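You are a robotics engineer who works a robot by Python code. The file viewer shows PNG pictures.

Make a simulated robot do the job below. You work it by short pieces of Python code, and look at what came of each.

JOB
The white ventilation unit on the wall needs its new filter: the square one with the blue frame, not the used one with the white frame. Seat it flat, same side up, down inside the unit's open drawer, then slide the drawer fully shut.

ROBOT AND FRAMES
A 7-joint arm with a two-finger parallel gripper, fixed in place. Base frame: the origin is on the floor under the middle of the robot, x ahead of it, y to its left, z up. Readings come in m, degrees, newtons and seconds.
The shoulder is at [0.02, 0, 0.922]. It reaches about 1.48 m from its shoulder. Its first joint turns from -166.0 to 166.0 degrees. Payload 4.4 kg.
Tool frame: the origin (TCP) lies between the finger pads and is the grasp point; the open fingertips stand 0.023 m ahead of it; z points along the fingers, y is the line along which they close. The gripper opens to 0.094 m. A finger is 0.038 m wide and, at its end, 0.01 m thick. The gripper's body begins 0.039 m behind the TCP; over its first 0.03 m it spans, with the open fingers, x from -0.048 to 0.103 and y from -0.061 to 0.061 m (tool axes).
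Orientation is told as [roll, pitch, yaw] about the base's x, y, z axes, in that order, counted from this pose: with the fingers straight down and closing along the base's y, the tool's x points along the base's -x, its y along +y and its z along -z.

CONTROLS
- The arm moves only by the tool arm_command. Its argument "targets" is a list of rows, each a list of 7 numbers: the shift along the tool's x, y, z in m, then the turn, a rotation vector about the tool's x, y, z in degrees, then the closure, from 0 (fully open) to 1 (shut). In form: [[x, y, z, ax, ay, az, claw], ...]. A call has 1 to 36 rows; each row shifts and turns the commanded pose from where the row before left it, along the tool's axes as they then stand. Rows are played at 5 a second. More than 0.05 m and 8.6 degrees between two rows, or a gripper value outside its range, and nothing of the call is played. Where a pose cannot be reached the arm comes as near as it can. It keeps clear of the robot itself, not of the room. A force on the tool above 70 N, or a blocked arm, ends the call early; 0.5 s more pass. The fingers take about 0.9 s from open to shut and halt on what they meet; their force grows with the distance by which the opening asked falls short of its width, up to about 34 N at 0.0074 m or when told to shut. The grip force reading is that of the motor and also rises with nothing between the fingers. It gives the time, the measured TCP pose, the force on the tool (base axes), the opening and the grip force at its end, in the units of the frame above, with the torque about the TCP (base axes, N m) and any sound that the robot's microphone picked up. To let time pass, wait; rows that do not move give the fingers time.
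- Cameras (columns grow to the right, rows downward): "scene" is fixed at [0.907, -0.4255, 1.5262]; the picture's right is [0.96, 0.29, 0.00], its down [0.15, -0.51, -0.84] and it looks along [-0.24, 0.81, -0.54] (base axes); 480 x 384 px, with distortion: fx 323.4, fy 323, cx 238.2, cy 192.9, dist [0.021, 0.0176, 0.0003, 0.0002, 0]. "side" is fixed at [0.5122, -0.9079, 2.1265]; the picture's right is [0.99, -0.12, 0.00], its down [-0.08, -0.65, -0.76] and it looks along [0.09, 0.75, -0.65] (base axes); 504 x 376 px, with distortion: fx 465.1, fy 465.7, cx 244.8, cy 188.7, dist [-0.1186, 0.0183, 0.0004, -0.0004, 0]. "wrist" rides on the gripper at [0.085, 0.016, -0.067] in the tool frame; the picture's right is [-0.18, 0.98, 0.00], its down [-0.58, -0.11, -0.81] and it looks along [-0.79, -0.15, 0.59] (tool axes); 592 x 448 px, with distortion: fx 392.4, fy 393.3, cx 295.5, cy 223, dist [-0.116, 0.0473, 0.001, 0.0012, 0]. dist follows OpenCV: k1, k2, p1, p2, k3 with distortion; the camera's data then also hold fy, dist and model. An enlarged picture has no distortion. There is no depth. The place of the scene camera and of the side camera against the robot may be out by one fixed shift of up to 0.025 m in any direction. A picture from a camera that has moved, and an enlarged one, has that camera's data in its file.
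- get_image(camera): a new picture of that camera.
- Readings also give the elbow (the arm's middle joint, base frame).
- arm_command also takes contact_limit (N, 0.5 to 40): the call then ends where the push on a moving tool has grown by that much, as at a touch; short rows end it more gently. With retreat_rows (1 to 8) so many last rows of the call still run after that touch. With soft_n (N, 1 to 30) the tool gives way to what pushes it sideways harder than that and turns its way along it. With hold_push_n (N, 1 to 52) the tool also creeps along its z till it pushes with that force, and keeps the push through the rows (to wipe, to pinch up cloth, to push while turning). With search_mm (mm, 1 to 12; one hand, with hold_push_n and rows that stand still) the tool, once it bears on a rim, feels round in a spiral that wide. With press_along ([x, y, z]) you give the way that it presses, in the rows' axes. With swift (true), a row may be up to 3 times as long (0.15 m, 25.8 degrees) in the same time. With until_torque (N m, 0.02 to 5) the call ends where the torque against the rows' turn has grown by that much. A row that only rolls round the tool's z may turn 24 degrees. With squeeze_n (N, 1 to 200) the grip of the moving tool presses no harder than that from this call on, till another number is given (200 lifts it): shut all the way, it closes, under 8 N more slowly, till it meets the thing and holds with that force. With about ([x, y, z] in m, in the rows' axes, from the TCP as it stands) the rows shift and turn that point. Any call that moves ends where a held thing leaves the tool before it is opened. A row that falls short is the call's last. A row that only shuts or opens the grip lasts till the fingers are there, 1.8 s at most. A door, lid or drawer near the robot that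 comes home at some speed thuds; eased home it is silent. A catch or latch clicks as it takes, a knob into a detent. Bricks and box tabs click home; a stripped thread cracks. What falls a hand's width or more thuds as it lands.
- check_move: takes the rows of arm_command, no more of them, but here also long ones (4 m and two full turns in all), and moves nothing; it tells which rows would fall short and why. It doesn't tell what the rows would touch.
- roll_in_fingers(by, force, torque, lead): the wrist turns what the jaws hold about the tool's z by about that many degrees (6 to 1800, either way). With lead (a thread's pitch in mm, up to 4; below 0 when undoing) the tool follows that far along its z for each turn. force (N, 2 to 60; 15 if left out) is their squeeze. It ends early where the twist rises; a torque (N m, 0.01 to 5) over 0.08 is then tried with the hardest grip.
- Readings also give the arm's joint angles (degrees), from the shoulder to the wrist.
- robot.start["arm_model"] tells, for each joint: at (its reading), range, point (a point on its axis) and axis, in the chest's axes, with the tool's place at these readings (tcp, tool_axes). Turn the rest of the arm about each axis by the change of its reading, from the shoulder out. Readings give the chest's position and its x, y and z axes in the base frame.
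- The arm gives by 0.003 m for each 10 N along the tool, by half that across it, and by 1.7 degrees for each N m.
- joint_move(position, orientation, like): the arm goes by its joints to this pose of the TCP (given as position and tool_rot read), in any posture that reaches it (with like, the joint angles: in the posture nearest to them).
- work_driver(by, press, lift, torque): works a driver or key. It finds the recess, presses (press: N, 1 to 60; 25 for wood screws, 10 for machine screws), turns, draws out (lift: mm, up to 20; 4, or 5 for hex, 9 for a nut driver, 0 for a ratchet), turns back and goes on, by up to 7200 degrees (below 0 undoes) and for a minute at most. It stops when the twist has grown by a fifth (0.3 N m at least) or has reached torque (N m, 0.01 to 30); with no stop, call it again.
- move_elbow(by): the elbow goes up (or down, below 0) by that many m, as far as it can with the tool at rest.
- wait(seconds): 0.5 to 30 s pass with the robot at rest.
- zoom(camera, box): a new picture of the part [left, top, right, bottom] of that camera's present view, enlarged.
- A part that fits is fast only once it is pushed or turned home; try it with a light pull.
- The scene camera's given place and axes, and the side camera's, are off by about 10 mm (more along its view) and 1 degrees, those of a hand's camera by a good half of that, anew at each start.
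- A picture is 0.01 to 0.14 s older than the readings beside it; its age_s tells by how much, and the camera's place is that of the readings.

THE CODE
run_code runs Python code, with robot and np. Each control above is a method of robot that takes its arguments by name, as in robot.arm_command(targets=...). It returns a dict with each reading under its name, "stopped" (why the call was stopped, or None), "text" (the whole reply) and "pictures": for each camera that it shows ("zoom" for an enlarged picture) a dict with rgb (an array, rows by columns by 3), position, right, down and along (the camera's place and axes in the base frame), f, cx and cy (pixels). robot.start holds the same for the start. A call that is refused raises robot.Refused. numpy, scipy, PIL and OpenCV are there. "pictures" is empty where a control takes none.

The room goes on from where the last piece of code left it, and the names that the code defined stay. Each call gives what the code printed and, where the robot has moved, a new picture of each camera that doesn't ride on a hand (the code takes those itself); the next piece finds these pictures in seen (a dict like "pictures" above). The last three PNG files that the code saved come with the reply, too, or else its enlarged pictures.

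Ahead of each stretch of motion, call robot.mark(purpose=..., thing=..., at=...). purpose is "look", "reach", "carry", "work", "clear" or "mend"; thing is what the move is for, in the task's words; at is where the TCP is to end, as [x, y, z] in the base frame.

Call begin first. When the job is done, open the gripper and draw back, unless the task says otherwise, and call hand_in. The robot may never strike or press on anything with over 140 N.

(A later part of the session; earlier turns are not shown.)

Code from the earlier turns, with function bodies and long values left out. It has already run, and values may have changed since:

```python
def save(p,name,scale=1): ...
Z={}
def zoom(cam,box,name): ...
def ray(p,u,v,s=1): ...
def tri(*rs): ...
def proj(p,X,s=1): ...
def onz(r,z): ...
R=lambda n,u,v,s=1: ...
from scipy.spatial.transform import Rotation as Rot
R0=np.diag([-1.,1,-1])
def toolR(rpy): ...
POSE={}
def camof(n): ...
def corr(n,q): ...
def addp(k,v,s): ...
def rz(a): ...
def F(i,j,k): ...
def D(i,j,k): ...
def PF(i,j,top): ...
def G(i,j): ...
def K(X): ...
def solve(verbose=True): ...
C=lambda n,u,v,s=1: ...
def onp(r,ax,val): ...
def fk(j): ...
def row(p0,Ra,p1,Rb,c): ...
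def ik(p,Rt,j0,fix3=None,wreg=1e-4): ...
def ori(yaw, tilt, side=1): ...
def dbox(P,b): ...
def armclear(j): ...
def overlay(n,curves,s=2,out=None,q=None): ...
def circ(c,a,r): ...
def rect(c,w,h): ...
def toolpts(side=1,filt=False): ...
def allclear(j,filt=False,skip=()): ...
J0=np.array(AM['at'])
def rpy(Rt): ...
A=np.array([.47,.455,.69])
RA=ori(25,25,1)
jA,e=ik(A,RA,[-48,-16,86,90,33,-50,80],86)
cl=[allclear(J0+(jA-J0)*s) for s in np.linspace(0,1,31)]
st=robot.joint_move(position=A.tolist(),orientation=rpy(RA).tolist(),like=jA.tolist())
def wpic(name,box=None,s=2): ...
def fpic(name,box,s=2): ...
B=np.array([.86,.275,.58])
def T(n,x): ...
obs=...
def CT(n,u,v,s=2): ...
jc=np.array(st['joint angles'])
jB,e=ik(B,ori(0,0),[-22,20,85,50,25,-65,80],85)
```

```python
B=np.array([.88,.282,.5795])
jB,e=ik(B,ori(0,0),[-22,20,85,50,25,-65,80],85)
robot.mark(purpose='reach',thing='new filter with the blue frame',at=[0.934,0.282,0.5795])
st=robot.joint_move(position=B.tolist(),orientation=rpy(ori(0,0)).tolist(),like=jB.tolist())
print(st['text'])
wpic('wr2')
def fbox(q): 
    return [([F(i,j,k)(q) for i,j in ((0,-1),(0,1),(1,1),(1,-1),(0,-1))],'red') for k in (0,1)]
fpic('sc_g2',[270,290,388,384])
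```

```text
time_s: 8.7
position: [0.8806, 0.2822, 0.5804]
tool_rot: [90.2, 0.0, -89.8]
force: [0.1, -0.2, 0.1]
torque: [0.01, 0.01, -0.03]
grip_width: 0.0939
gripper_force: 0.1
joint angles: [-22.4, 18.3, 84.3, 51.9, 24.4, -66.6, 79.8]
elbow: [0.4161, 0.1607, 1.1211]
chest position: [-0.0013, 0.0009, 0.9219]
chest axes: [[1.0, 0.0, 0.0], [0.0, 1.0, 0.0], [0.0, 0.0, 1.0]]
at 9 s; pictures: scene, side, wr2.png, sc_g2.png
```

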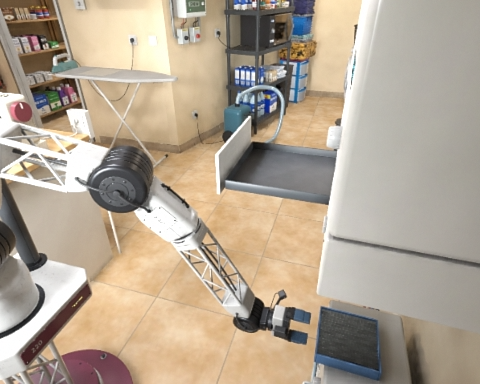

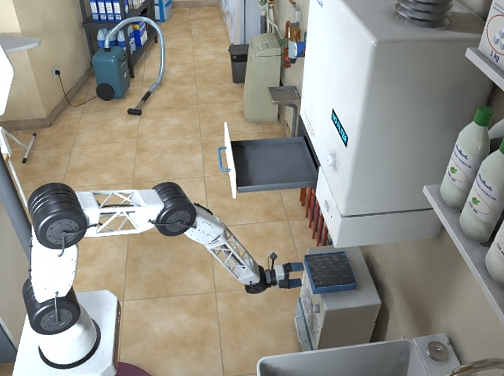

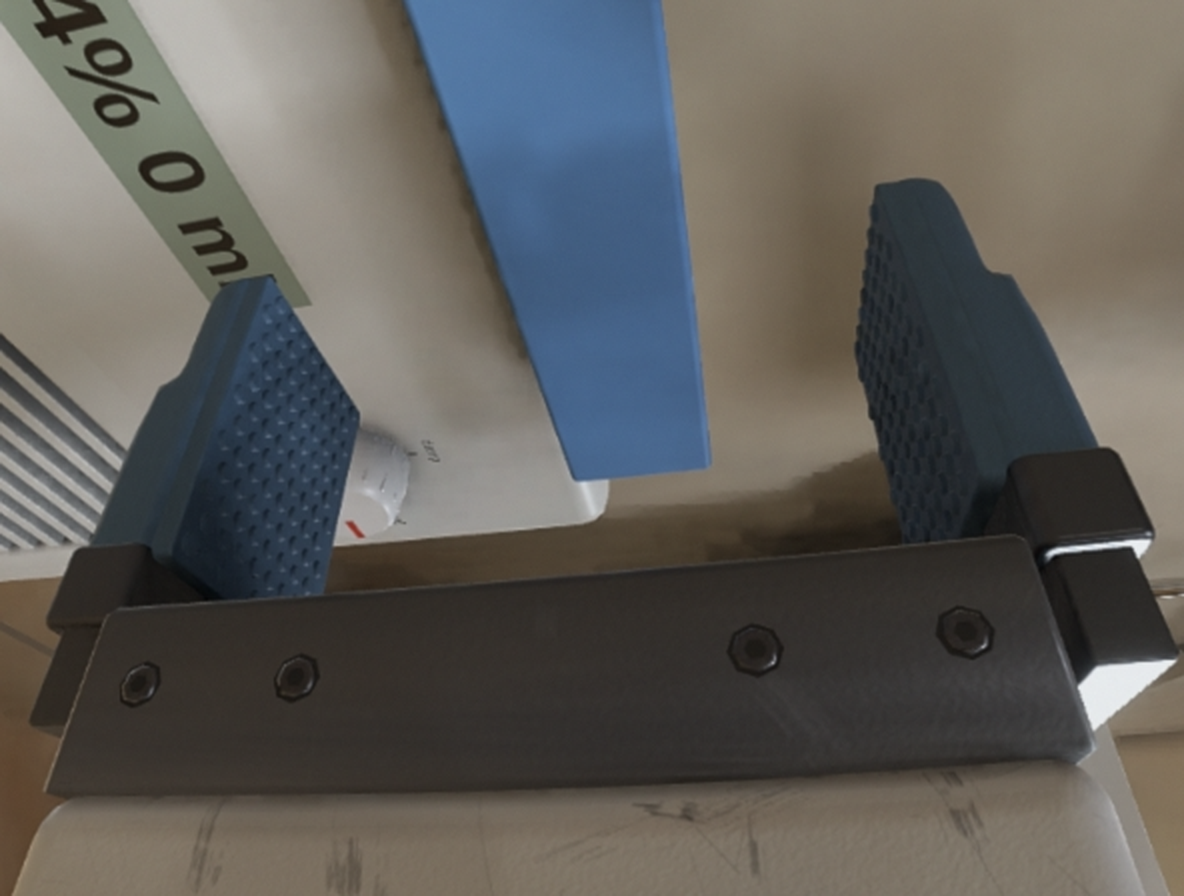

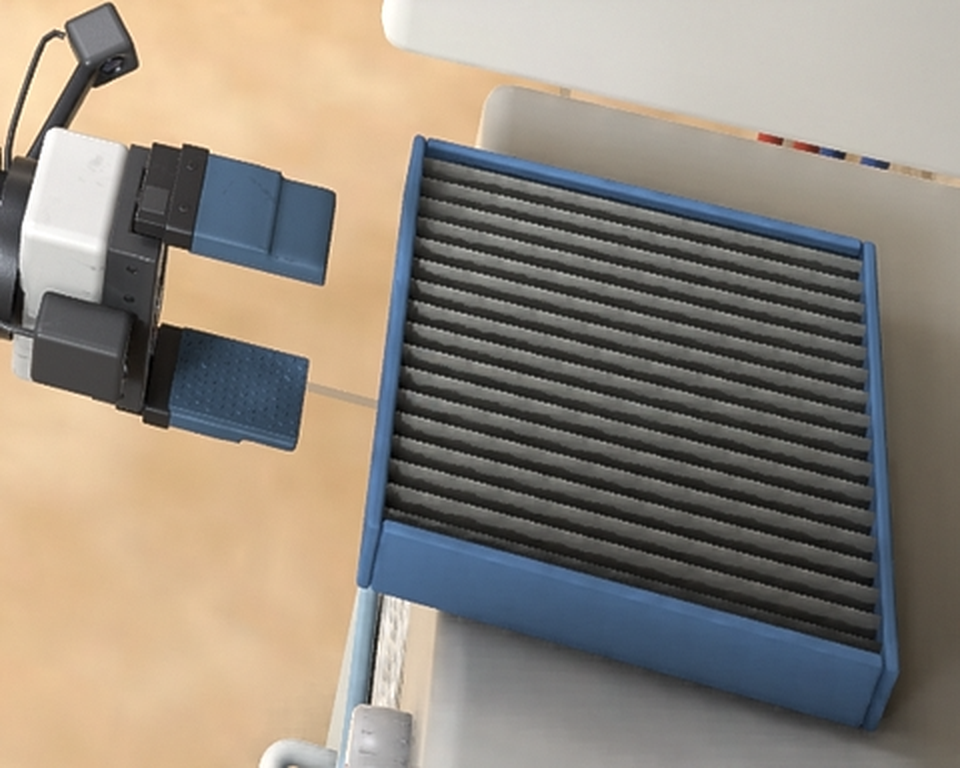

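```python
obs+=[('wr2',574,481,2,F(0,-1,1),2),('wr2',711,467,2,F(0,-1,0),2),
('sc_g2',336,190,2,T('sc_g2',[.019,.057,.023]),3),('sc_g2',323,286,2,T('sc_g2',[-.019,.047,.023]),3),('sc_g2',308,358,2,T('sc_g2',[.019,-.047,.023]),3),('sc_g2',293,452,2,T('sc_g2',[-.019,-.057,.023]),3),
('wr1z',577,241,2,F(0,1,1),3),('wr1z',713,262,2,F(0,1,0),3),('wr1z',641,827,2,F(0,-1,0),3),('wr1z',523,798,2,F(0,-1,1),3),('wr1z',860,141,2,F(1,1,0),3),('wr1z',748,127,2,F(1,1,1),3)]
Q=solve()
for uv in ((405,0),(505,285),(664,0),(689,255)): print(onp(C('wr2',*uv,2),0,Q['fx']))
print('display corner',tri(C('wr2',312,305,2),C('wr1z',394,576,2)))
```

```text
scr0 0.0060±0.0013; sct0 -0.0095±0.0057; scr1 0.0087±0.0010; sct1 0.0055±0.0057; scr2 0.0144±0.0018; sct2 -0.0039±0.0057; sir0 -0.0021±0.0012; sit0 0.0061±0.0058; sir1 -0.0028±0.0010; sit1 -0.0001±0.0058; sir2 0.0018±0.0018; sit2 -0.0050±0.0057; wrr0 -0.0002±0.0009; wrt0 0.0065±0.0008; wrr1 -0.0015±0.0009; wrt1 0.0019±0.0005; wrr2 -0.0068±0.0016; wrt2 -0.0045±0.0007; sh0 -0.0062±0.0059; sh1 0.0096±0.0058; sh2 -0.0158±0.0057; gx 0.5486±0.0013; gy 0.6685±0.0015; gp 0.5053±0.0008; ga 0.0020±0.0017; fx 0.9322±0.0005; fy 0.2812±0.0005; fz 0.5984±0.0005; fa 0.0017±0.0024; fw 0.1781±0.0005; fl 0.1787±0.0006; fh 0.0388±0.0004; dx 0.6368±0.0007; dy 0.4053±0.0006; dz 1.0944±0.0008; da 0.0010±0.0027; dw 0.2653±0.0016; dl 0.2810±0.0015; dh 0.0270±0.0014; pw 0.2964±0.0012; pt 1.1704±0.0008; pb 1.0585±0.0009; px -0.0133±0.0008; hz 1.1200±1.0000; hw 0.1200±1.0000
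rms 0.46056212860498946
('sc_f', 333, 364) [-1.5683 -0.0389]
[0.9322 0.3264 0.5596]
[0.9322 0.2668 0.5596]
[0.9322 0.319  0.5986]
[0.9322 0.268  0.598 ]
display corner (array([0.9581, 0.2477, 0.4997]), array([0.0003, 0.0003]))
at 9 s; pictures: none, as the robot has not moved
```

```python
cmd=[B.copy(),ori(0,0)]
def mkrows(poses):
    p,Rt=cmd; rows=[]
    for q,Rq,c in poses:
        rows.append([float(x) for x in row(p,Rt,q,Rq,c)]); p,Rt=np.array(q,float),Rq
    return rows
def play(poses,**kw):
    global st
    rows=mkrows(poses)
    st=robot.arm_command(targets=rows,**kw)
    if st['stopped'] is None: cmd[:]=[np.array(poses[-1][0],float),poses[-1][1]]
    else: cmd[:]=[np.array(st['position']),toolR(st['tool_rot'])]
    print(st['text']); return st
Gp=np.array([.9335,.281,.5786])
poses=[(B+(Gp-B)*s,ori(0,0),c) for s,c in ((.3,.08),(.62,.16),(.86,.24),(1,.32),(1,1),(1,1))]
play(poses,squeeze_n=22)
wpic('wr3'); fpic('sc_g3',[270,290,388,384])
```

```text
time_s: 11.3
position: [0.9335, 0.2812, 0.5813]
tool_rot: [90.2, 0.0, -89.8]
force: [-0.5, -0.7, 3.7]
mean force: [-0.75, -0.23, 3.26]
torque: [0.15, -0.14, 0.07]
grip_width: 0.0397
gripper_force: 19.3
joint angles: [-20.9, 23.0, 80.9, 47.8, 23.3, -63.7, 79.1]
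elbow: [0.4418, 0.1609, 1.1067]
joints allow a turn about the tool's z of: [90.0, -250.0]
chest position: [-0.0013, 0.0009, 0.9219]
chest axes: [[1.0, 0.0, 0.0], [0.0, 1.0, 0.0], [0.0, 0.0, 1.0]]
at 11 s; pictures: scene, side, wr3.png, sc_g3.png
```

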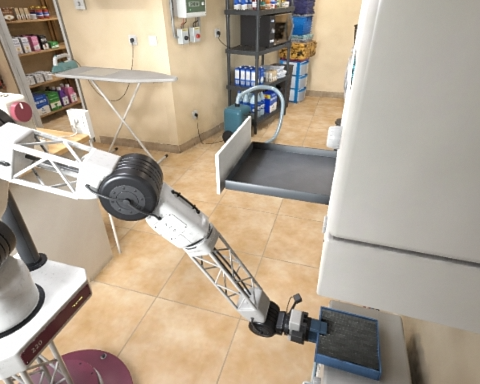

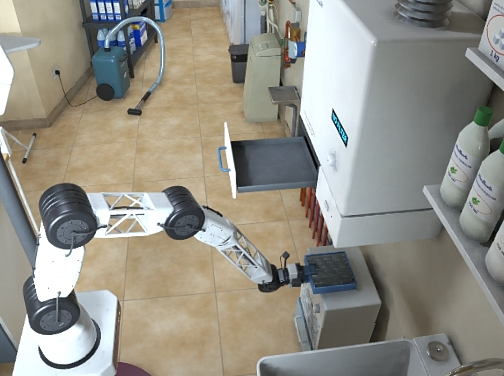

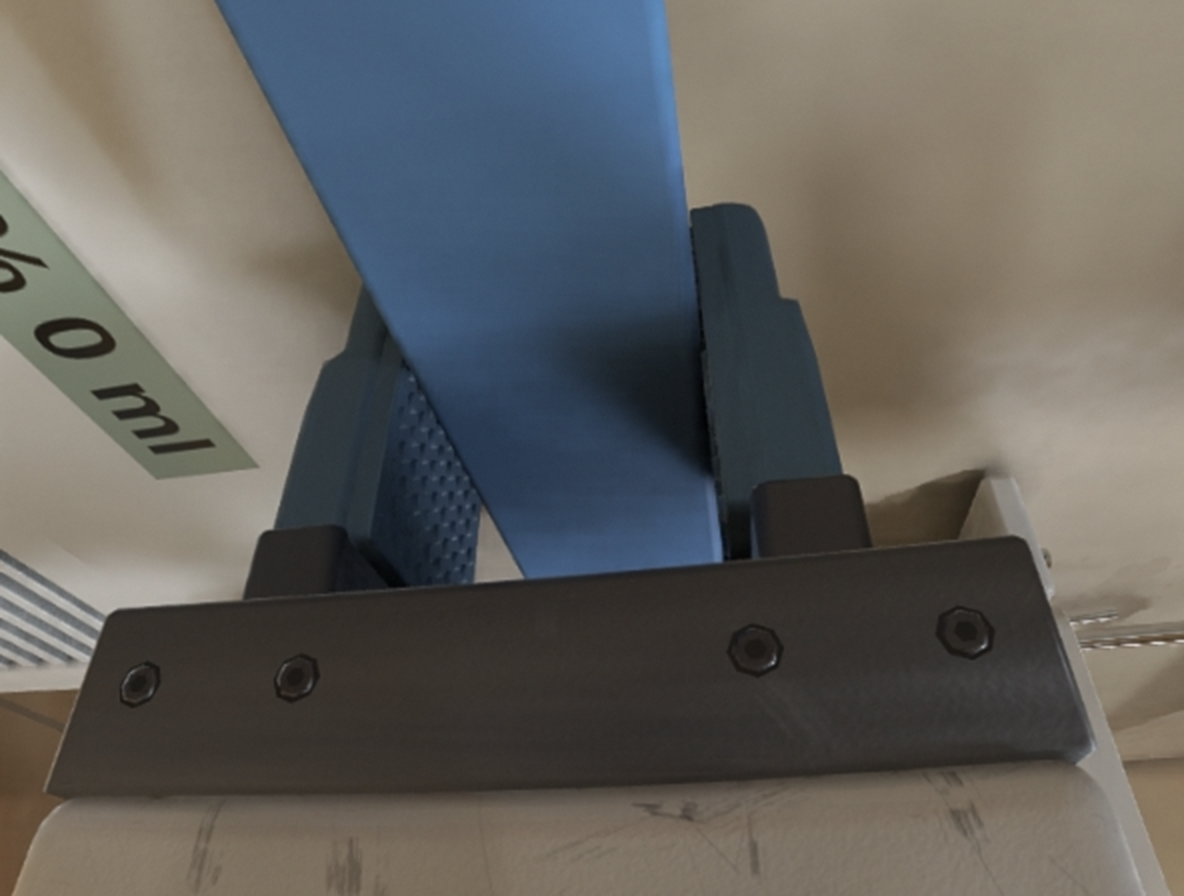

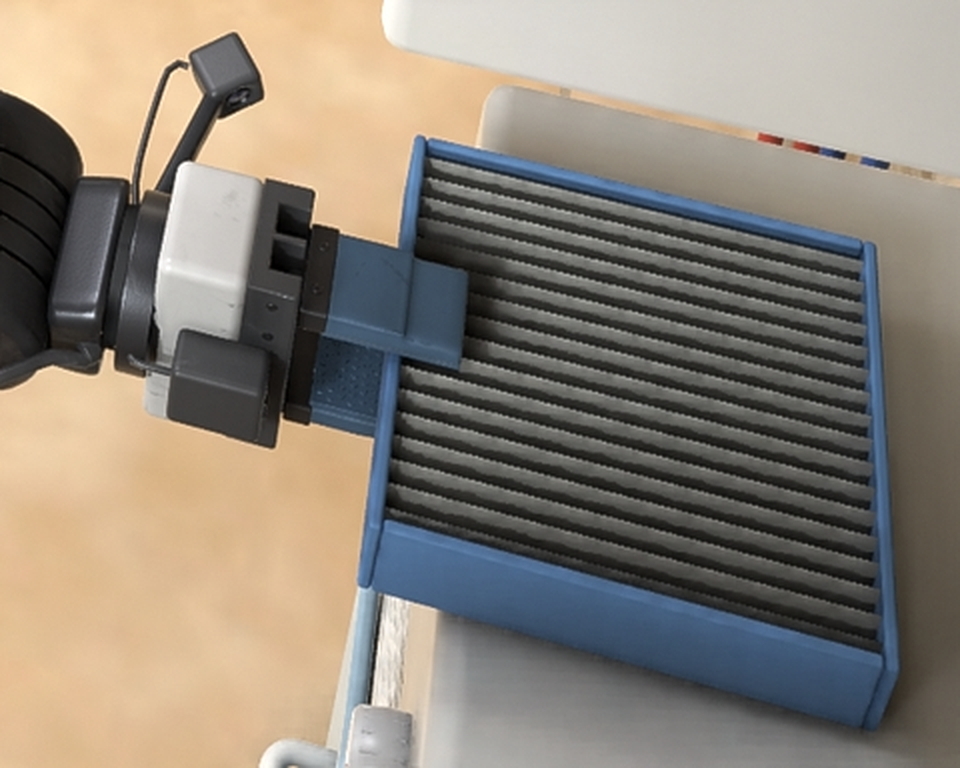

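```python
robot.mark(purpose='carry',thing='new filter with the blue frame',at=[0.775,0.345,1.138])
poses=[([.9335,.281,.586],ori(0,0),1),([.931,.279,.599],ori(.3,0),1),([.925,.273,.611],ori(1,0),1),([.917,.264,.619],ori(2.5,0),1)]
play(poses)
wpic('wr4'); fpic('sc_g4',[270,290,388,384])
```

```text
time_s: 12.6
position: [0.9169, 0.2653, 0.6195]
tool_rot: [89.9, 0.1, -87.5]
force: [-0.1, 0.1, -0.4]
torque: [0.01, 0.05, -0.01]
grip_width: 0.0397
gripper_force: 19.8
joint angles: [-19.7, 16.7, 82.4, 52.4, 19.5, -62.7, 80.9]
elbow: [0.4209, 0.1424, 1.1445]
joints allow a turn about the tool's z of: [90.0, -250.0]
chest position: [-0.0013, 0.0009, 0.9219]
chest axes: [[1.0, 0.0, 0.0], [0.0, 1.0, 0.0], [0.0, 0.0, 1.0]]
at 13 s; pictures: scene, side, wr4.png, sc_g4.png
```

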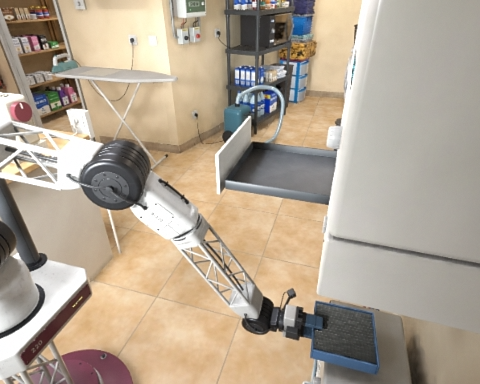

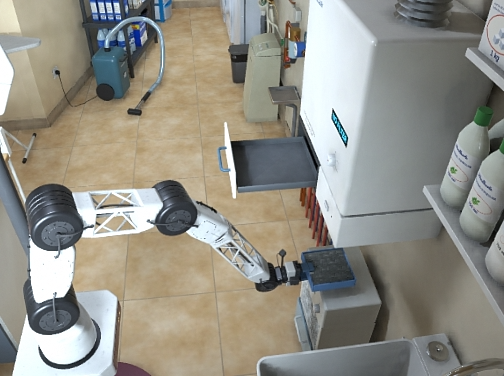

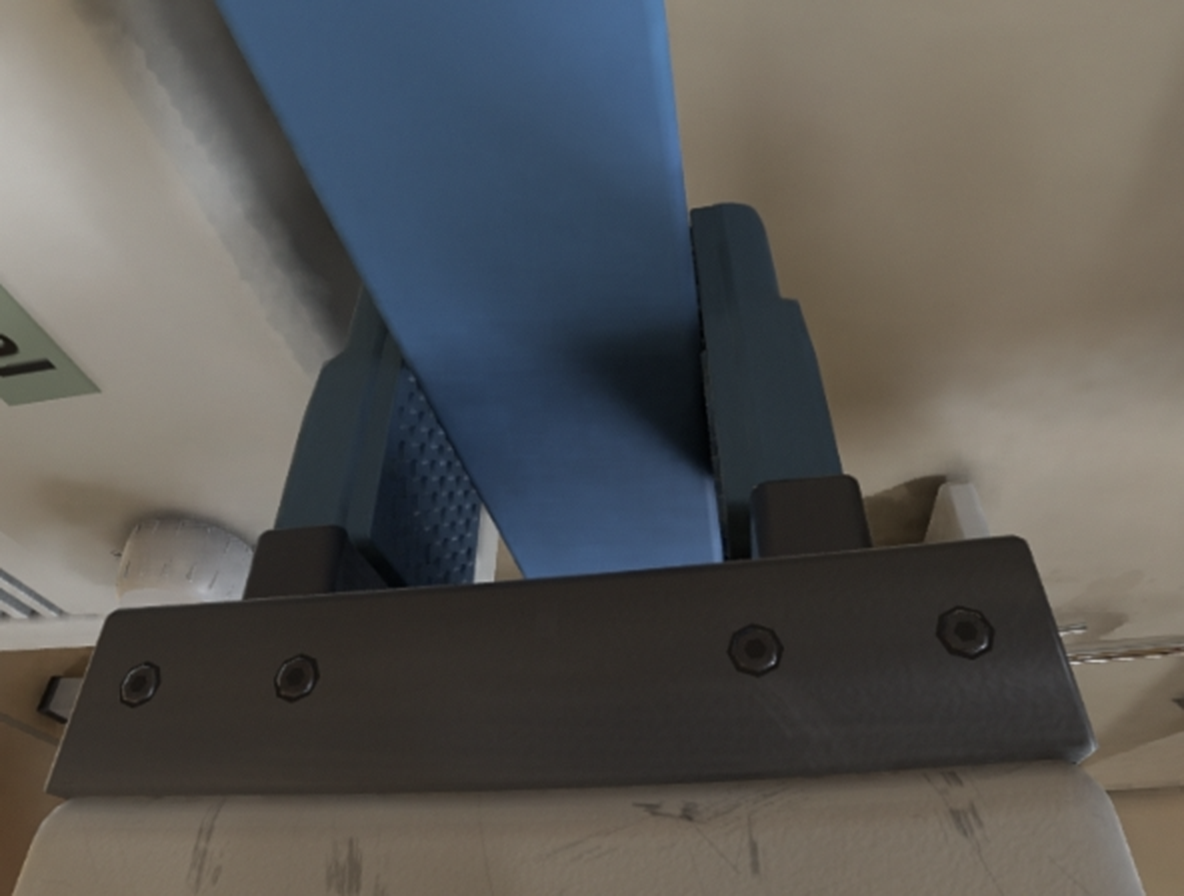

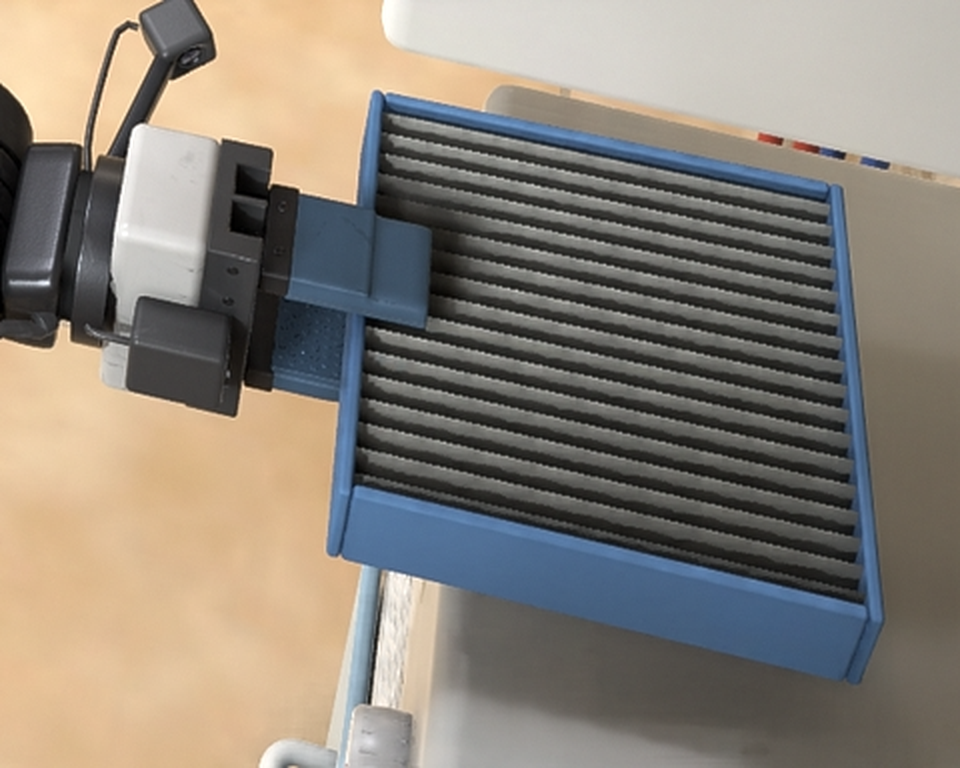

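```python
from scipy.interpolate import PchipInterpolator, CubicSpline
def spline(keys,n,ease=(.2,.25),wrot=.003):
    keys=np.array(keys,float)  # x,y,z,yaw,tilt,claw
    W=np.array([1,1,1,wrot,wrot,0])
    u=np.r_[0,np.cumsum(np.linalg.norm(np.diff(keys,axis=0)*W,axis=1))]
    f=PchipInterpolator(u,keys); uu=np.linspace(0,u[-1],1000); L=np.r_[0,np.cumsum(np.linalg.norm(np.diff(f(uu),axis=0)*W,axis=1))]
    t=(np.arange(n)+.5)/n; v=np.minimum(1,np.minimum(t/ease[0]+.1,(1-t)/ease[1]+.1)); s=np.cumsum(v)/v.sum()
    return f(np.interp(s*L[-1],L,uu))
topose=lambda k:(np.array(k[:3]),ori(k[3],k[4]),float(np.clip(k[5],0,1)))
keys=[[.917,.264,.619,2.5,0,1],[.85,.19,.66,18,0,1],[.77,.10,.78,46,0,1],[.735,.035,.96,74,0,1],[.74,.015,1.12,88,0,1],[.76,.09,1.205,90,4,1],[.775,.23,1.205,90,11,1],[.775,.345,1.168,90,15.5,1]]
path=spline(keys,36,ease=(.12,.2))
j=np.array(st['joint angles'])
for k in path[1::2]:
    p,Rt,c=topose(k); j,e=ik(p,Rt,j); print(k.round(3),j.round(0),allclear(j,True))
rows=mkrows([topose(k) for k in path]); print(np.linalg.norm(np.array(rows)[:,:3],axis=1).max(),np.linalg.norm(np.array(rows)[:,3:6],axis=1).max())
extra=[[.775,.345,1.138,90,15.5,1],[.775,.345,1.137,90,28,0],[.775,.341,1.134,90,40,0],[.775,.27,1.2,90,35,0]]
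print(robot.check_move(targets=mkrows([topose(k) for k in list(path[1::2])+extra]))['text'])
for k in extra:
    p,Rt,c=topose(k); j,e=ik(p,Rt,j); print(k,j.round(0),allclear(j,False))
```

```text
[0.903 0.249 0.625 5.305 0.    1.   ] [-18.  14.  84.  54.  14. -63.  83.] ((0.056, 'plate'), (0.01, 'dehum'))
[ 0.872  0.214  0.643 12.348  0.     1.   ] [-14.   9.  86.  60.   2. -64.  89.] ((0.092, 'plate'), (0.045, 'dehum'))
[ 0.836  0.174  0.674 22.124  0.     1.   ] [ -9.   2.  86.  66. -14. -66.  96.] ((0.143, 'plate'), (0.091, 'dehum'))
[ 0.803  0.14   0.714 32.173  0.     1.   ] [ -4.  -3.  85.  72. -31. -68. 103.] ((0.185, 'plate'), (0.137, 'dehum'))
[ 0.777  0.11   0.761 42.271  0.     1.   ] [  1.  -7.  83.  77. -47. -70. 109.] ((0.136, 'sink'), (0.184, 'dehum'))
[ 0.759  0.083  0.814 52.302  0.     1.   ] [  5. -10.  80.  80. -61. -74. 116.] ((0.088, 'sink'), (0.18, 'sink'))
[ 0.745  0.06   0.87  61.779  0.     1.   ] [  9. -12.  76.  81. -74. -79. 123.] ((0.049, 'sink'), (0.154, 'sink'))
[ 0.736  0.042  0.93  70.406  0.     1.   ] [ 11. -14.  73.  81. -83. -84. 129.] ((0.02, 'sink'), (0.096, 'unit'))
[ 0.735  0.029  0.994 77.759  0.     1.   ] [ 12. -15.  70.  80. -90. -90. 135.] ((0.036, 'sink'), (0.047, 'unit'))
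[ 0.737  0.019  1.059 84.129  0.     1.   ] [ 13. -15.  66.  79. -94. -95. 140.] ((0.088, 'sink'), (0.052, 'unit'))
[ 0.741  0.016  1.127 88.211  0.032  1.   ] [ 13. -15.  63.  77. -96. -99. 145.] ((0.124, 'unit'), (0.061, 'plate'))
[ 0.751  0.05   1.184 89.589  1.882  1.   ] [ 10. -16.  60.  76. -96. -97. 150.] ((0.097, 'unit'), (0.04, 'plate'))
[ 0.763  0.111  1.205 90.     5.075  1.   ] [  5. -16.  59.  75. -97. -92. 152.] ((0.074, 'unit'), (0.043, 'plate'))
[ 0.772  0.178  1.205 90.     8.543  1.   ] [ -0. -16.  58.  74. -98. -86. 154.] ((0.059, 'knob'), (0.035, 'unit'))
[ 0.775  0.246  1.204 90.    11.685  1.   ] [ -5. -15.  58.  73. -98. -80. 156.] ((0.048, 'knob'), (0.032, 'unit'))
[ 0.775  0.298  1.189 90.    13.798  1.   ] [ -9. -14.  58.  73. -99. -76. 156.] ((0.051, 'knob'), (0.032, 'tray'))
[ 0.775  0.33   1.175 90.    14.99   1.   ] [-12. -13.  58.  72. -99. -73. 156.] ((0.057, 'tray'), (0.015, 'tray'))
[ 0.775  0.345  1.168 90.    15.5    1.   ] [-13. -13.  58.  72. -98. -72. 156.] ((0.046, 'tray'), (0.007, 'tray'))
0.03408068696773614 5.064028013678592
every row is in reach
[0.775, 0.345, 1.138, 90, 15.5, 1] [-13. -13.  59.  72. -98. -71. 154.] ((0.018, 'tray'), (0.0, 'tray'))
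[0.775, 0.345, 1.137, 90, 28, 0] [ -14.  -12.   57.   72. -111.  -66.  161.] ((0.035, 'tray'), (0.0, 'tray'))
[0.775, 0.341, 1.134, 90, 40, 0] [ -15.  -11.   54.   73. -124.  -63.  169.] ((0.049, 'tray'), (0.0, 'tray'))
[0.775, 0.27, 1.2, 90, 35, 0] [  -9.  -14.   53.   73. -121.  -71.  167.] ((0.042, 'knob'), (0.046, 'tray'))
at 13 s; pictures: scene, side
```

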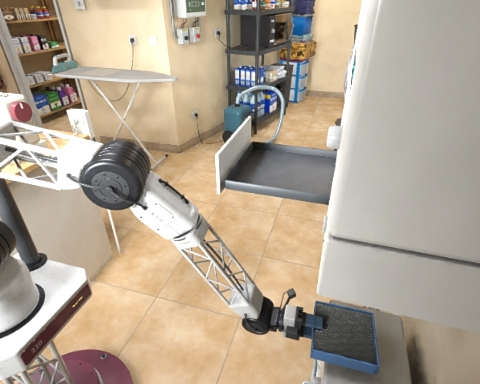

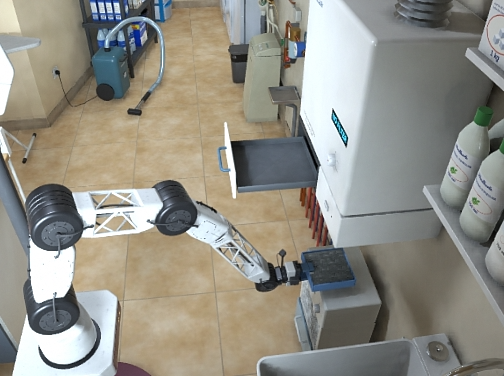

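```python
keys=[[.917,.264,.619,2.5,0,1],[.85,.195,.665,17,0,1],[.765,.12,.79,44,0,1],[.72,.055,.96,72,0,1],[.735,.02,1.12,88,0,1],[.76,.09,1.208,90,4,1],[.772,.23,1.208,90,11,1],[.775,.344,1.168,90,15.5,1]]
path=spline(keys,33,ease=(.12,.22))
j=np.array(st['joint angles']);cl=[]
for k in path:
    p,Rt,c=topose(k); j,e=ik(p,Rt,j); cl.append(allclear(j,True))
print(min(c[0] for c in cl),[c[1] for c in cl])
assert min(c[0][0] for c in cl)>.03 and min(c[1][0] for c in cl[3:-6])>.028
play([topose(k) for k in path])
wpic('wr5'); fpic('sc_g5',[205,105,350,220]); fpic('si_g5',[205,110,335,207])
```

```text
(0.04, 'sink') [(0.005, 'dehum'), (0.014, 'dehum'), (0.032, 'dehum'), (0.057, 'dehum'), (0.084, 'dehum'), (0.113, 'dehum'), (0.141, 'dehum'), (0.167, 'dehum'), (0.194, 'dehum'), (0.213, 'unit'), (0.195, 'unit'), (0.167, 'unit'), (0.136, 'unit'), (0.106, 'unit'), (0.078, 'unit'), (0.057, 'unit'), (0.045, 'tray'), (0.045, 'plate'), (0.051, 'plate'), (0.054, 'plate'), (0.046, 'plate'), (0.037, 'plate'), (0.04, 'plate'), (0.042, 'unit'), (0.039, 'unit'), (0.036, 'unit'), (0.035, 'unit'), (0.034, 'unit'), (0.033, 'unit'), (0.026, 'tray'), (0.016, 'tray'), (0.01, 'tray'), (0.007, 'tray')]
time_s: 19.6
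position: [0.7743, 0.3451, 1.169]
tool_rot: [74.5, -0.1, 0.0]
force: [0.3, 0.2, -0.4]
torque: [-0.08, -0.02, -0.01]
grip_width: 0.0397
gripper_force: 19.5
joint angles: [-12.9, -11.9, 55.7, 74.1, -98.2, -71.6, 155.0]
elbow: [0.2137, 0.0432, 1.4629]
joints allow a turn about the tool's z of: [20.0, -340.0]
chest position: [-0.0013, 0.0009, 0.9219]
chest axes: [[1.0, 0.0001, 0.0], [-0.0001, 1.0, 0.0], [0.0, 0.0, 1.0]]
at 20 s; pictures: scene, side, wr5.png, sc_g5.png, si_g5.png
```

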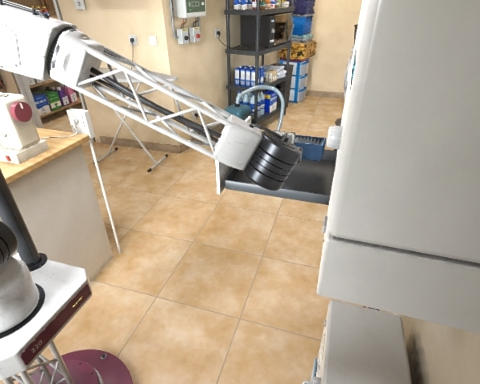

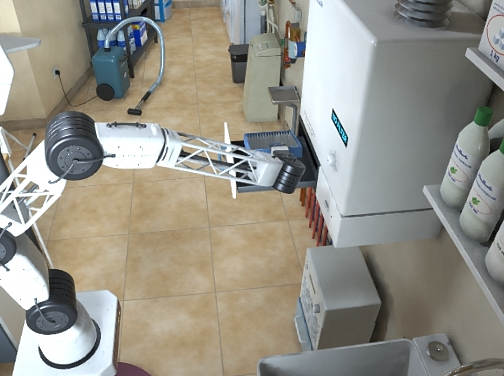

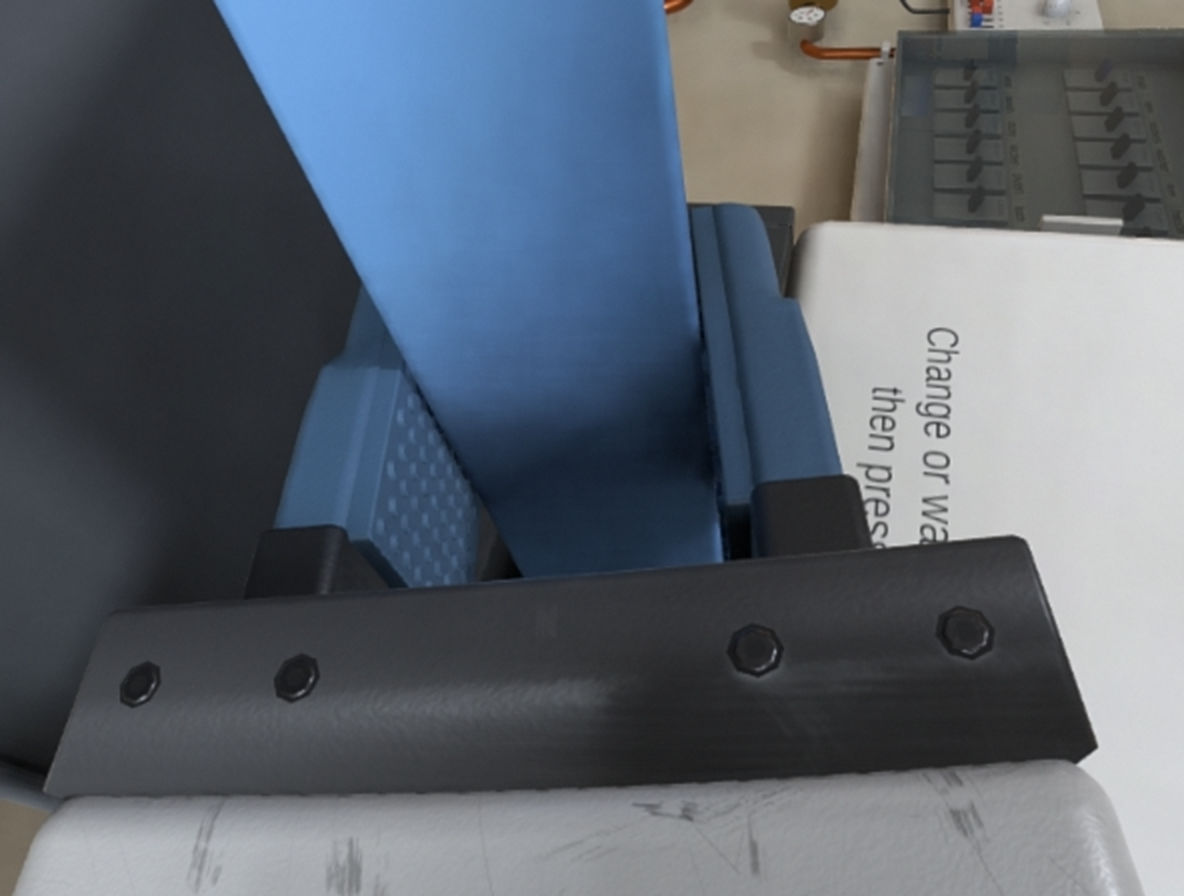

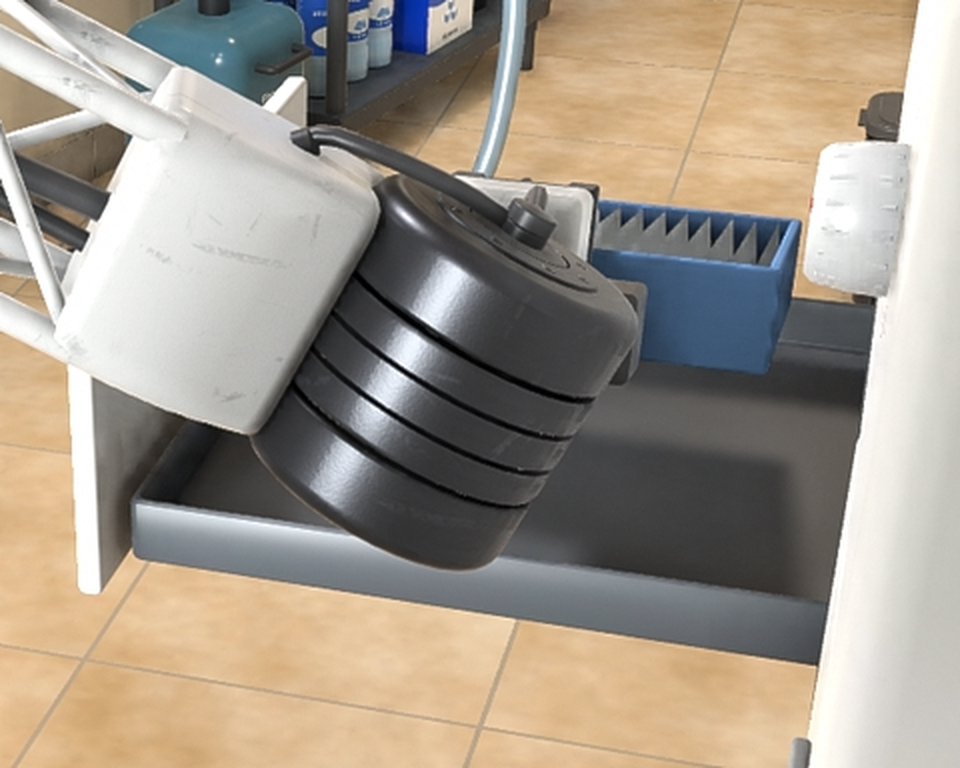

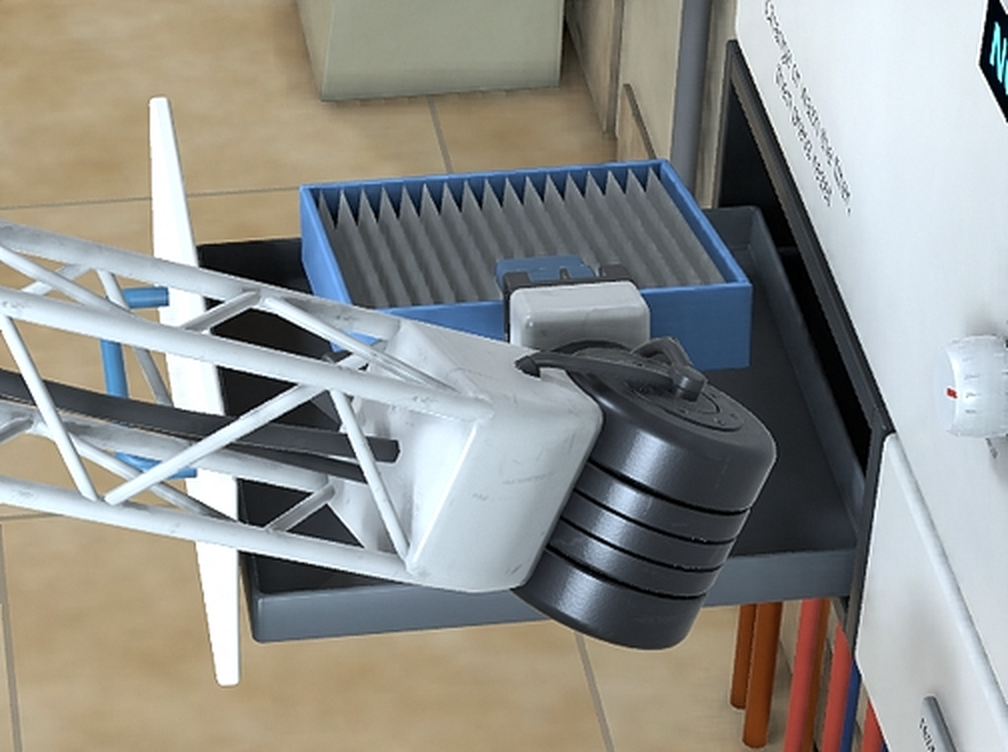

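```python
for n,u,v,x in [('si_g5',300,186,[.0893,.0197,.178]),('si_g5',668,159,[-.0893,.0197,.178]),('si_g5',753,285,[-.0893,.0197,-.0013]),('si_g5',750,367,[-.0893,-.0197,-.0013]),('si_g5',301,259,[.0893,-.0197,.178]),
  ('sc_g5',802,219,[-.0893,.0197,.178]),('sc_g5',779,268,[-.0893,.0197,-.0013]),('sc_g5',768,375,[-.0893,-.0197,-.0013])]:
    print(n,(u,v),proj(corr(n,Q),T(n,x)(Q),2)); obs.append((n,u,v,2,T(n,x),3))
Q=solve()
print('near rim inner in wrist',onz(C('wr5',0,762,2),Q['dz']),onz(C('wr5',47,781,2),Q['dz']),'outer',onz(C('wr5',0,790,2),Q['dz']))
print('inner floor far back',tri(C('wr_d',1010,657,2),C('si_d',750,247,2)))
print('far bottom edge',T('wr5',[0,-.0197,.178])(Q))
```

```text
si_g5 (300, 186) [[296.4015 178.8167]]
si_g5 (668, 159) [[663.3133 153.6365]]
si_g5 (753, 285) [[748.2686 280.3213]]
si_g5 (750, 367) [[746.3649 364.0798]]
si_g5 (301, 259) [[299.0858 256.5885]]
sc_g5 (802, 219) [[798.1868 215.6307]]
sc_g5 (779, 268) [[776.3405 264.9778]]
sc_g5 (768, 375) [[760.6772 370.2913]]
scr0 0.0045±0.0011; sct0 -0.0097±0.0057; scr1 0.0074±0.0008; sct1 0.0052±0.0057; scr2 0.0139±0.0016; sct2 -0.0036±0.0057; sir0 -0.0037±0.0011; sit0 0.0052±0.0058; sir1 -0.0040±0.0009; sit1 0.0012±0.0058; sir2 0.0014±0.0017; sit2 -0.0044±0.0057; wrr0 -0.0001±0.0009; wrt0 0.0065±0.0008; wrr1 -0.0014±0.0008; wrt1 0.0020±0.0005; wrr2 -0.0072±0.0016; wrt2 -0.0045±0.0007; sh0 -0.0079±0.0059; sh1 0.0113±0.0058; sh2 -0.0143±0.0057; gx 0.5493±0.0012; gy 0.6676±0.0014; gp 0.5043±0.0007; ga 0.0021±0.0016; fx 0.9319±0.0004; fy 0.2816±0.0005; fz 0.5987±0.0005; fa 0.0021±0.0023; fw 0.1779±0.0005; fl 0.1788±0.0005; fh 0.0388±0.0004; dx 0.6359±0.0007; dy 0.4058±0.0006; dz 1.0950±0.0008; da 0.0010±0.0026; dw 0.2648±0.0016; dl 0.2807±0.0015; dh 0.0270±0.0014; pw 0.2956±0.0011; pt 1.1709±0.0008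; pb 1.0592±0.0008; px -0.0133±0.0008; hz 1.1200±1.0000; hw 0.1200±1.0000
rms 0.5341268777105259
('sc_f', 333, 364) [-1.5611 -0.1864]
('si_g5', 300, 186) [-0.5019 -1.8634]
('sc_g5', 768, 375) [-1.6646 -0.6392]
near rim inner in wrist [0.7803 0.2769 1.095 ] [0.7902 0.2765 1.095 ] outer [0.7831 0.2734 1.095 ]
inner floor far back (array([0.914 , 0.5351, 1.0729]), array([0.0004, 0.0004]))
far bottom edge [0.7744 0.5114 1.1024]
at 20 s; pictures: none, as the robot has not moved
```

```python
poses=[([.775,y,z],ori(90,15.5),1) for y,z in ((.346,1.158),(.348,1.148),(.348,1.143),(.348,1.14),(.348,1.138),(.348,1.1365),(.348,1.135),(.348,1.1335))]
play(poses,contact_limit=1.5)
wpic('wr6'); fpic('si_g6',[205,110,335,207])
print('far bottom edge',T('wr6',[0,-.0197,.178])(Q))
```

```text
time_s: 21.9
position: [0.774, 0.3482, 1.1384]
tool_rot: [74.7, -0.1, 0.0]
force: [-0.5, 0.4, -0.7]
torque: [0.05, 0.05, 0.01]
grip_width: 0.0397
gripper_force: 19.6
joint angles: [-13.2, -11.7, 57.8, 73.7, -97.2, -71.2, 153.1]
elbow: [0.2248, 0.0494, 1.4509]
joints allow a turn about the tool's z of: [20.0, -340.0]
chest position: [-0.0013, 0.0009, 0.9219]
chest axes: [[1.0, 0.0, 0.0], [0.0, 1.0, 0.0], [0.0, 0.0, 1.0]]
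stopped in row 7: the force on the tool changed by as much as was asked; the commanded pose now lies on the row's line, as far along as the tool got
far bottom edge [0.7741 0.5147 1.0724]
at 22 s; pictures: scene, side, wr6.png, si_g6.png
```

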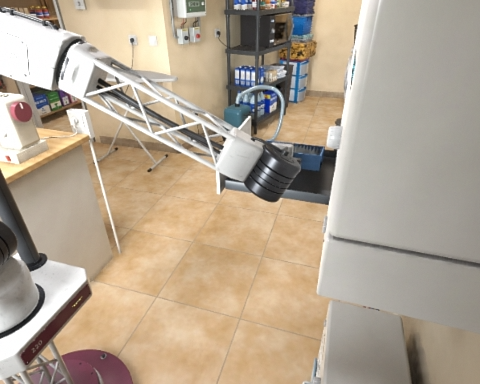

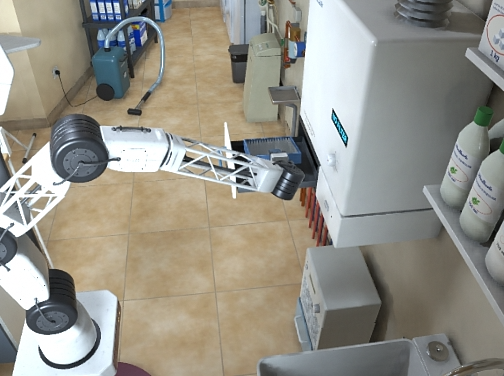

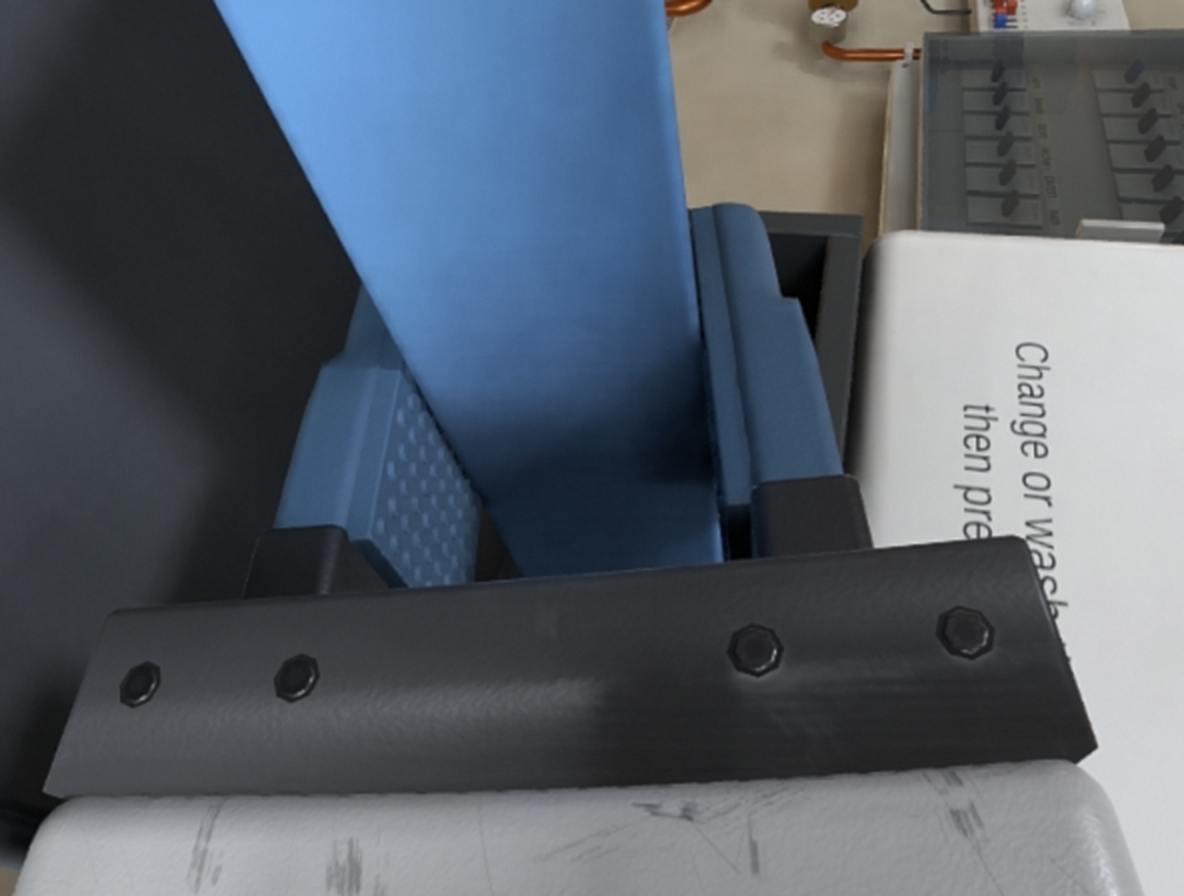

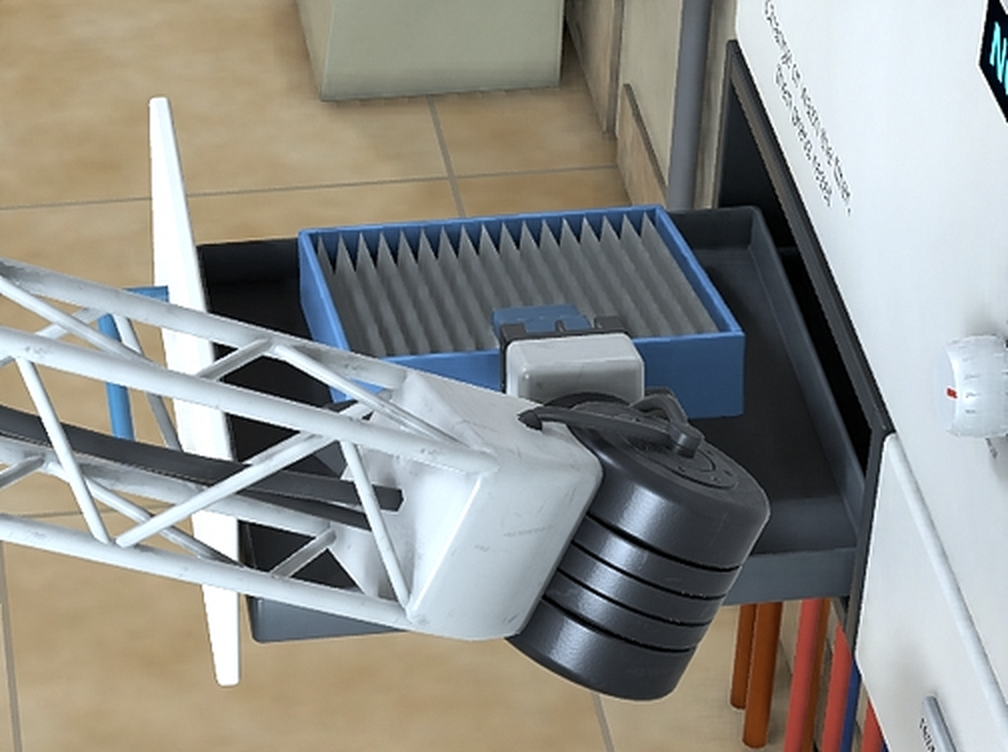

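```python
cmd[:]=[np.array([.775,.348,1.1378]),ori(90,15.5)]
def bytip(y,z,phi,c):
    Rt=ori(90,phi); return (np.array([.775,y,z])-Rt@np.array([0,-.047,.023]),Rt,c)
def outline(p,Rt,h):
    o=[(.023,-h-.010),(.001,-h-.010),(.001,-h-.013),(-.028,-h-.013),(-.028,-h-.0145),(-.05,-h-.0145),(-.05,-.048),(-.095,-.048)]
    P=np.vstack([np.linspace([0,a[1],a[0]],[0,b[1],b[0]],15) for a,b in zip(o,o[1:])]); return P@Rt.T+p
rel=[bytip(.358,1.0863,16,.5),bytip(.358,1.0863,17,.39),bytip(.358,1.086,18.5,.27),bytip(.358,1.0858,20,.14),bytip(.358,1.0855,22,0),bytip(.357,1.085,24,0),bytip(.355,1.0845,27,0),
     bytip(.351,1.084,30,0),bytip(.346,1.0837,33,0),bytip(.341,1.0835,35.5,0),bytip(.336,1.0832,37.5,0),bytip(.331,1.083,39,0),bytip(.327,1.083,40,0)]
wall=([.6,.273,1.06],[.95,.277,1.0955])
for p,Rt,c in rel:
    O=outline(p,Rt,.047); print(p,c,round(O[:,2].min()-1.072,4),round(dbox(O,wall).min(),4))
chk=robot.check_move(targets=mkrows(rel))['text'];print(chk)
assert 'every row' in chk and min(dbox(outline(p,Rt,.047),wall).min() for p,Rt,c in rel)>.005
robot.mark(purpose='carry',thing='new filter with the blue frame',at=rel[-1][0].round(4).tolist())
play(rel,contact_limit=8)
wpic('wr7'); fpic('si_g7',[205,110,335,207]); fpic('sc_g7',[205,105,350,220])
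```

```text
[0.775  0.3488 1.1378] 0.5 0.0047 0.0068
[0.775  0.3497 1.138 ] 0.39 0.0047 0.007
[0.775  0.3511 1.1379] 0.27 0.0045 0.0072
[0.775  0.3525 1.1378] 0.14 0.0044 0.0076
[0.775  0.3543 1.1377] 0 0.0042 0.0088
[0.775  0.3551 1.1373] 0 0.0039 0.0095
[0.775  0.3558 1.1368] 0 0.0036 0.0112
[0.775  0.3546 1.1362] 0 0.0033 0.0125
[0.775  0.3523 1.1356] 0 0.0033 0.0132
[0.775  0.3496 1.1351] 0 0.0034 0.0129
[0.775  0.3464 1.1345] 0 0.0033 0.0117
[0.775  0.3427 1.134 ] 0 0.0032 0.0098
[0.775  0.3396 1.1338] 0 0.0033 0.0093
every row is in reach
time_s: 25.0
position: [0.7761, 0.3414, 1.1349]
tool_rot: [50.1, -0.1, 0.0]
force: [-0.7, -0.1, 0.8]
torque: [0.01, 0.0, -0.02]
grip_width: 0.0937
gripper_force: 0.1
joint angles: [-15.2, -9.9, 50.9, 75.0, -123.4, -62.4, 167.8]
elbow: [0.2143, 0.0512, 1.4782]
joints allow a turn about the tool's z of: [0.0, -350.0]
chest position: [-0.0013, 0.0009, 0.9219]
chest axes: [[1.0, 0.0, 0.0], [0.0, 1.0, 0.0], [0.0, 0.0, 1.0]]
at 25 s; pictures: scene, side, wr7.png, si_g7.png, sc_g7.png
```

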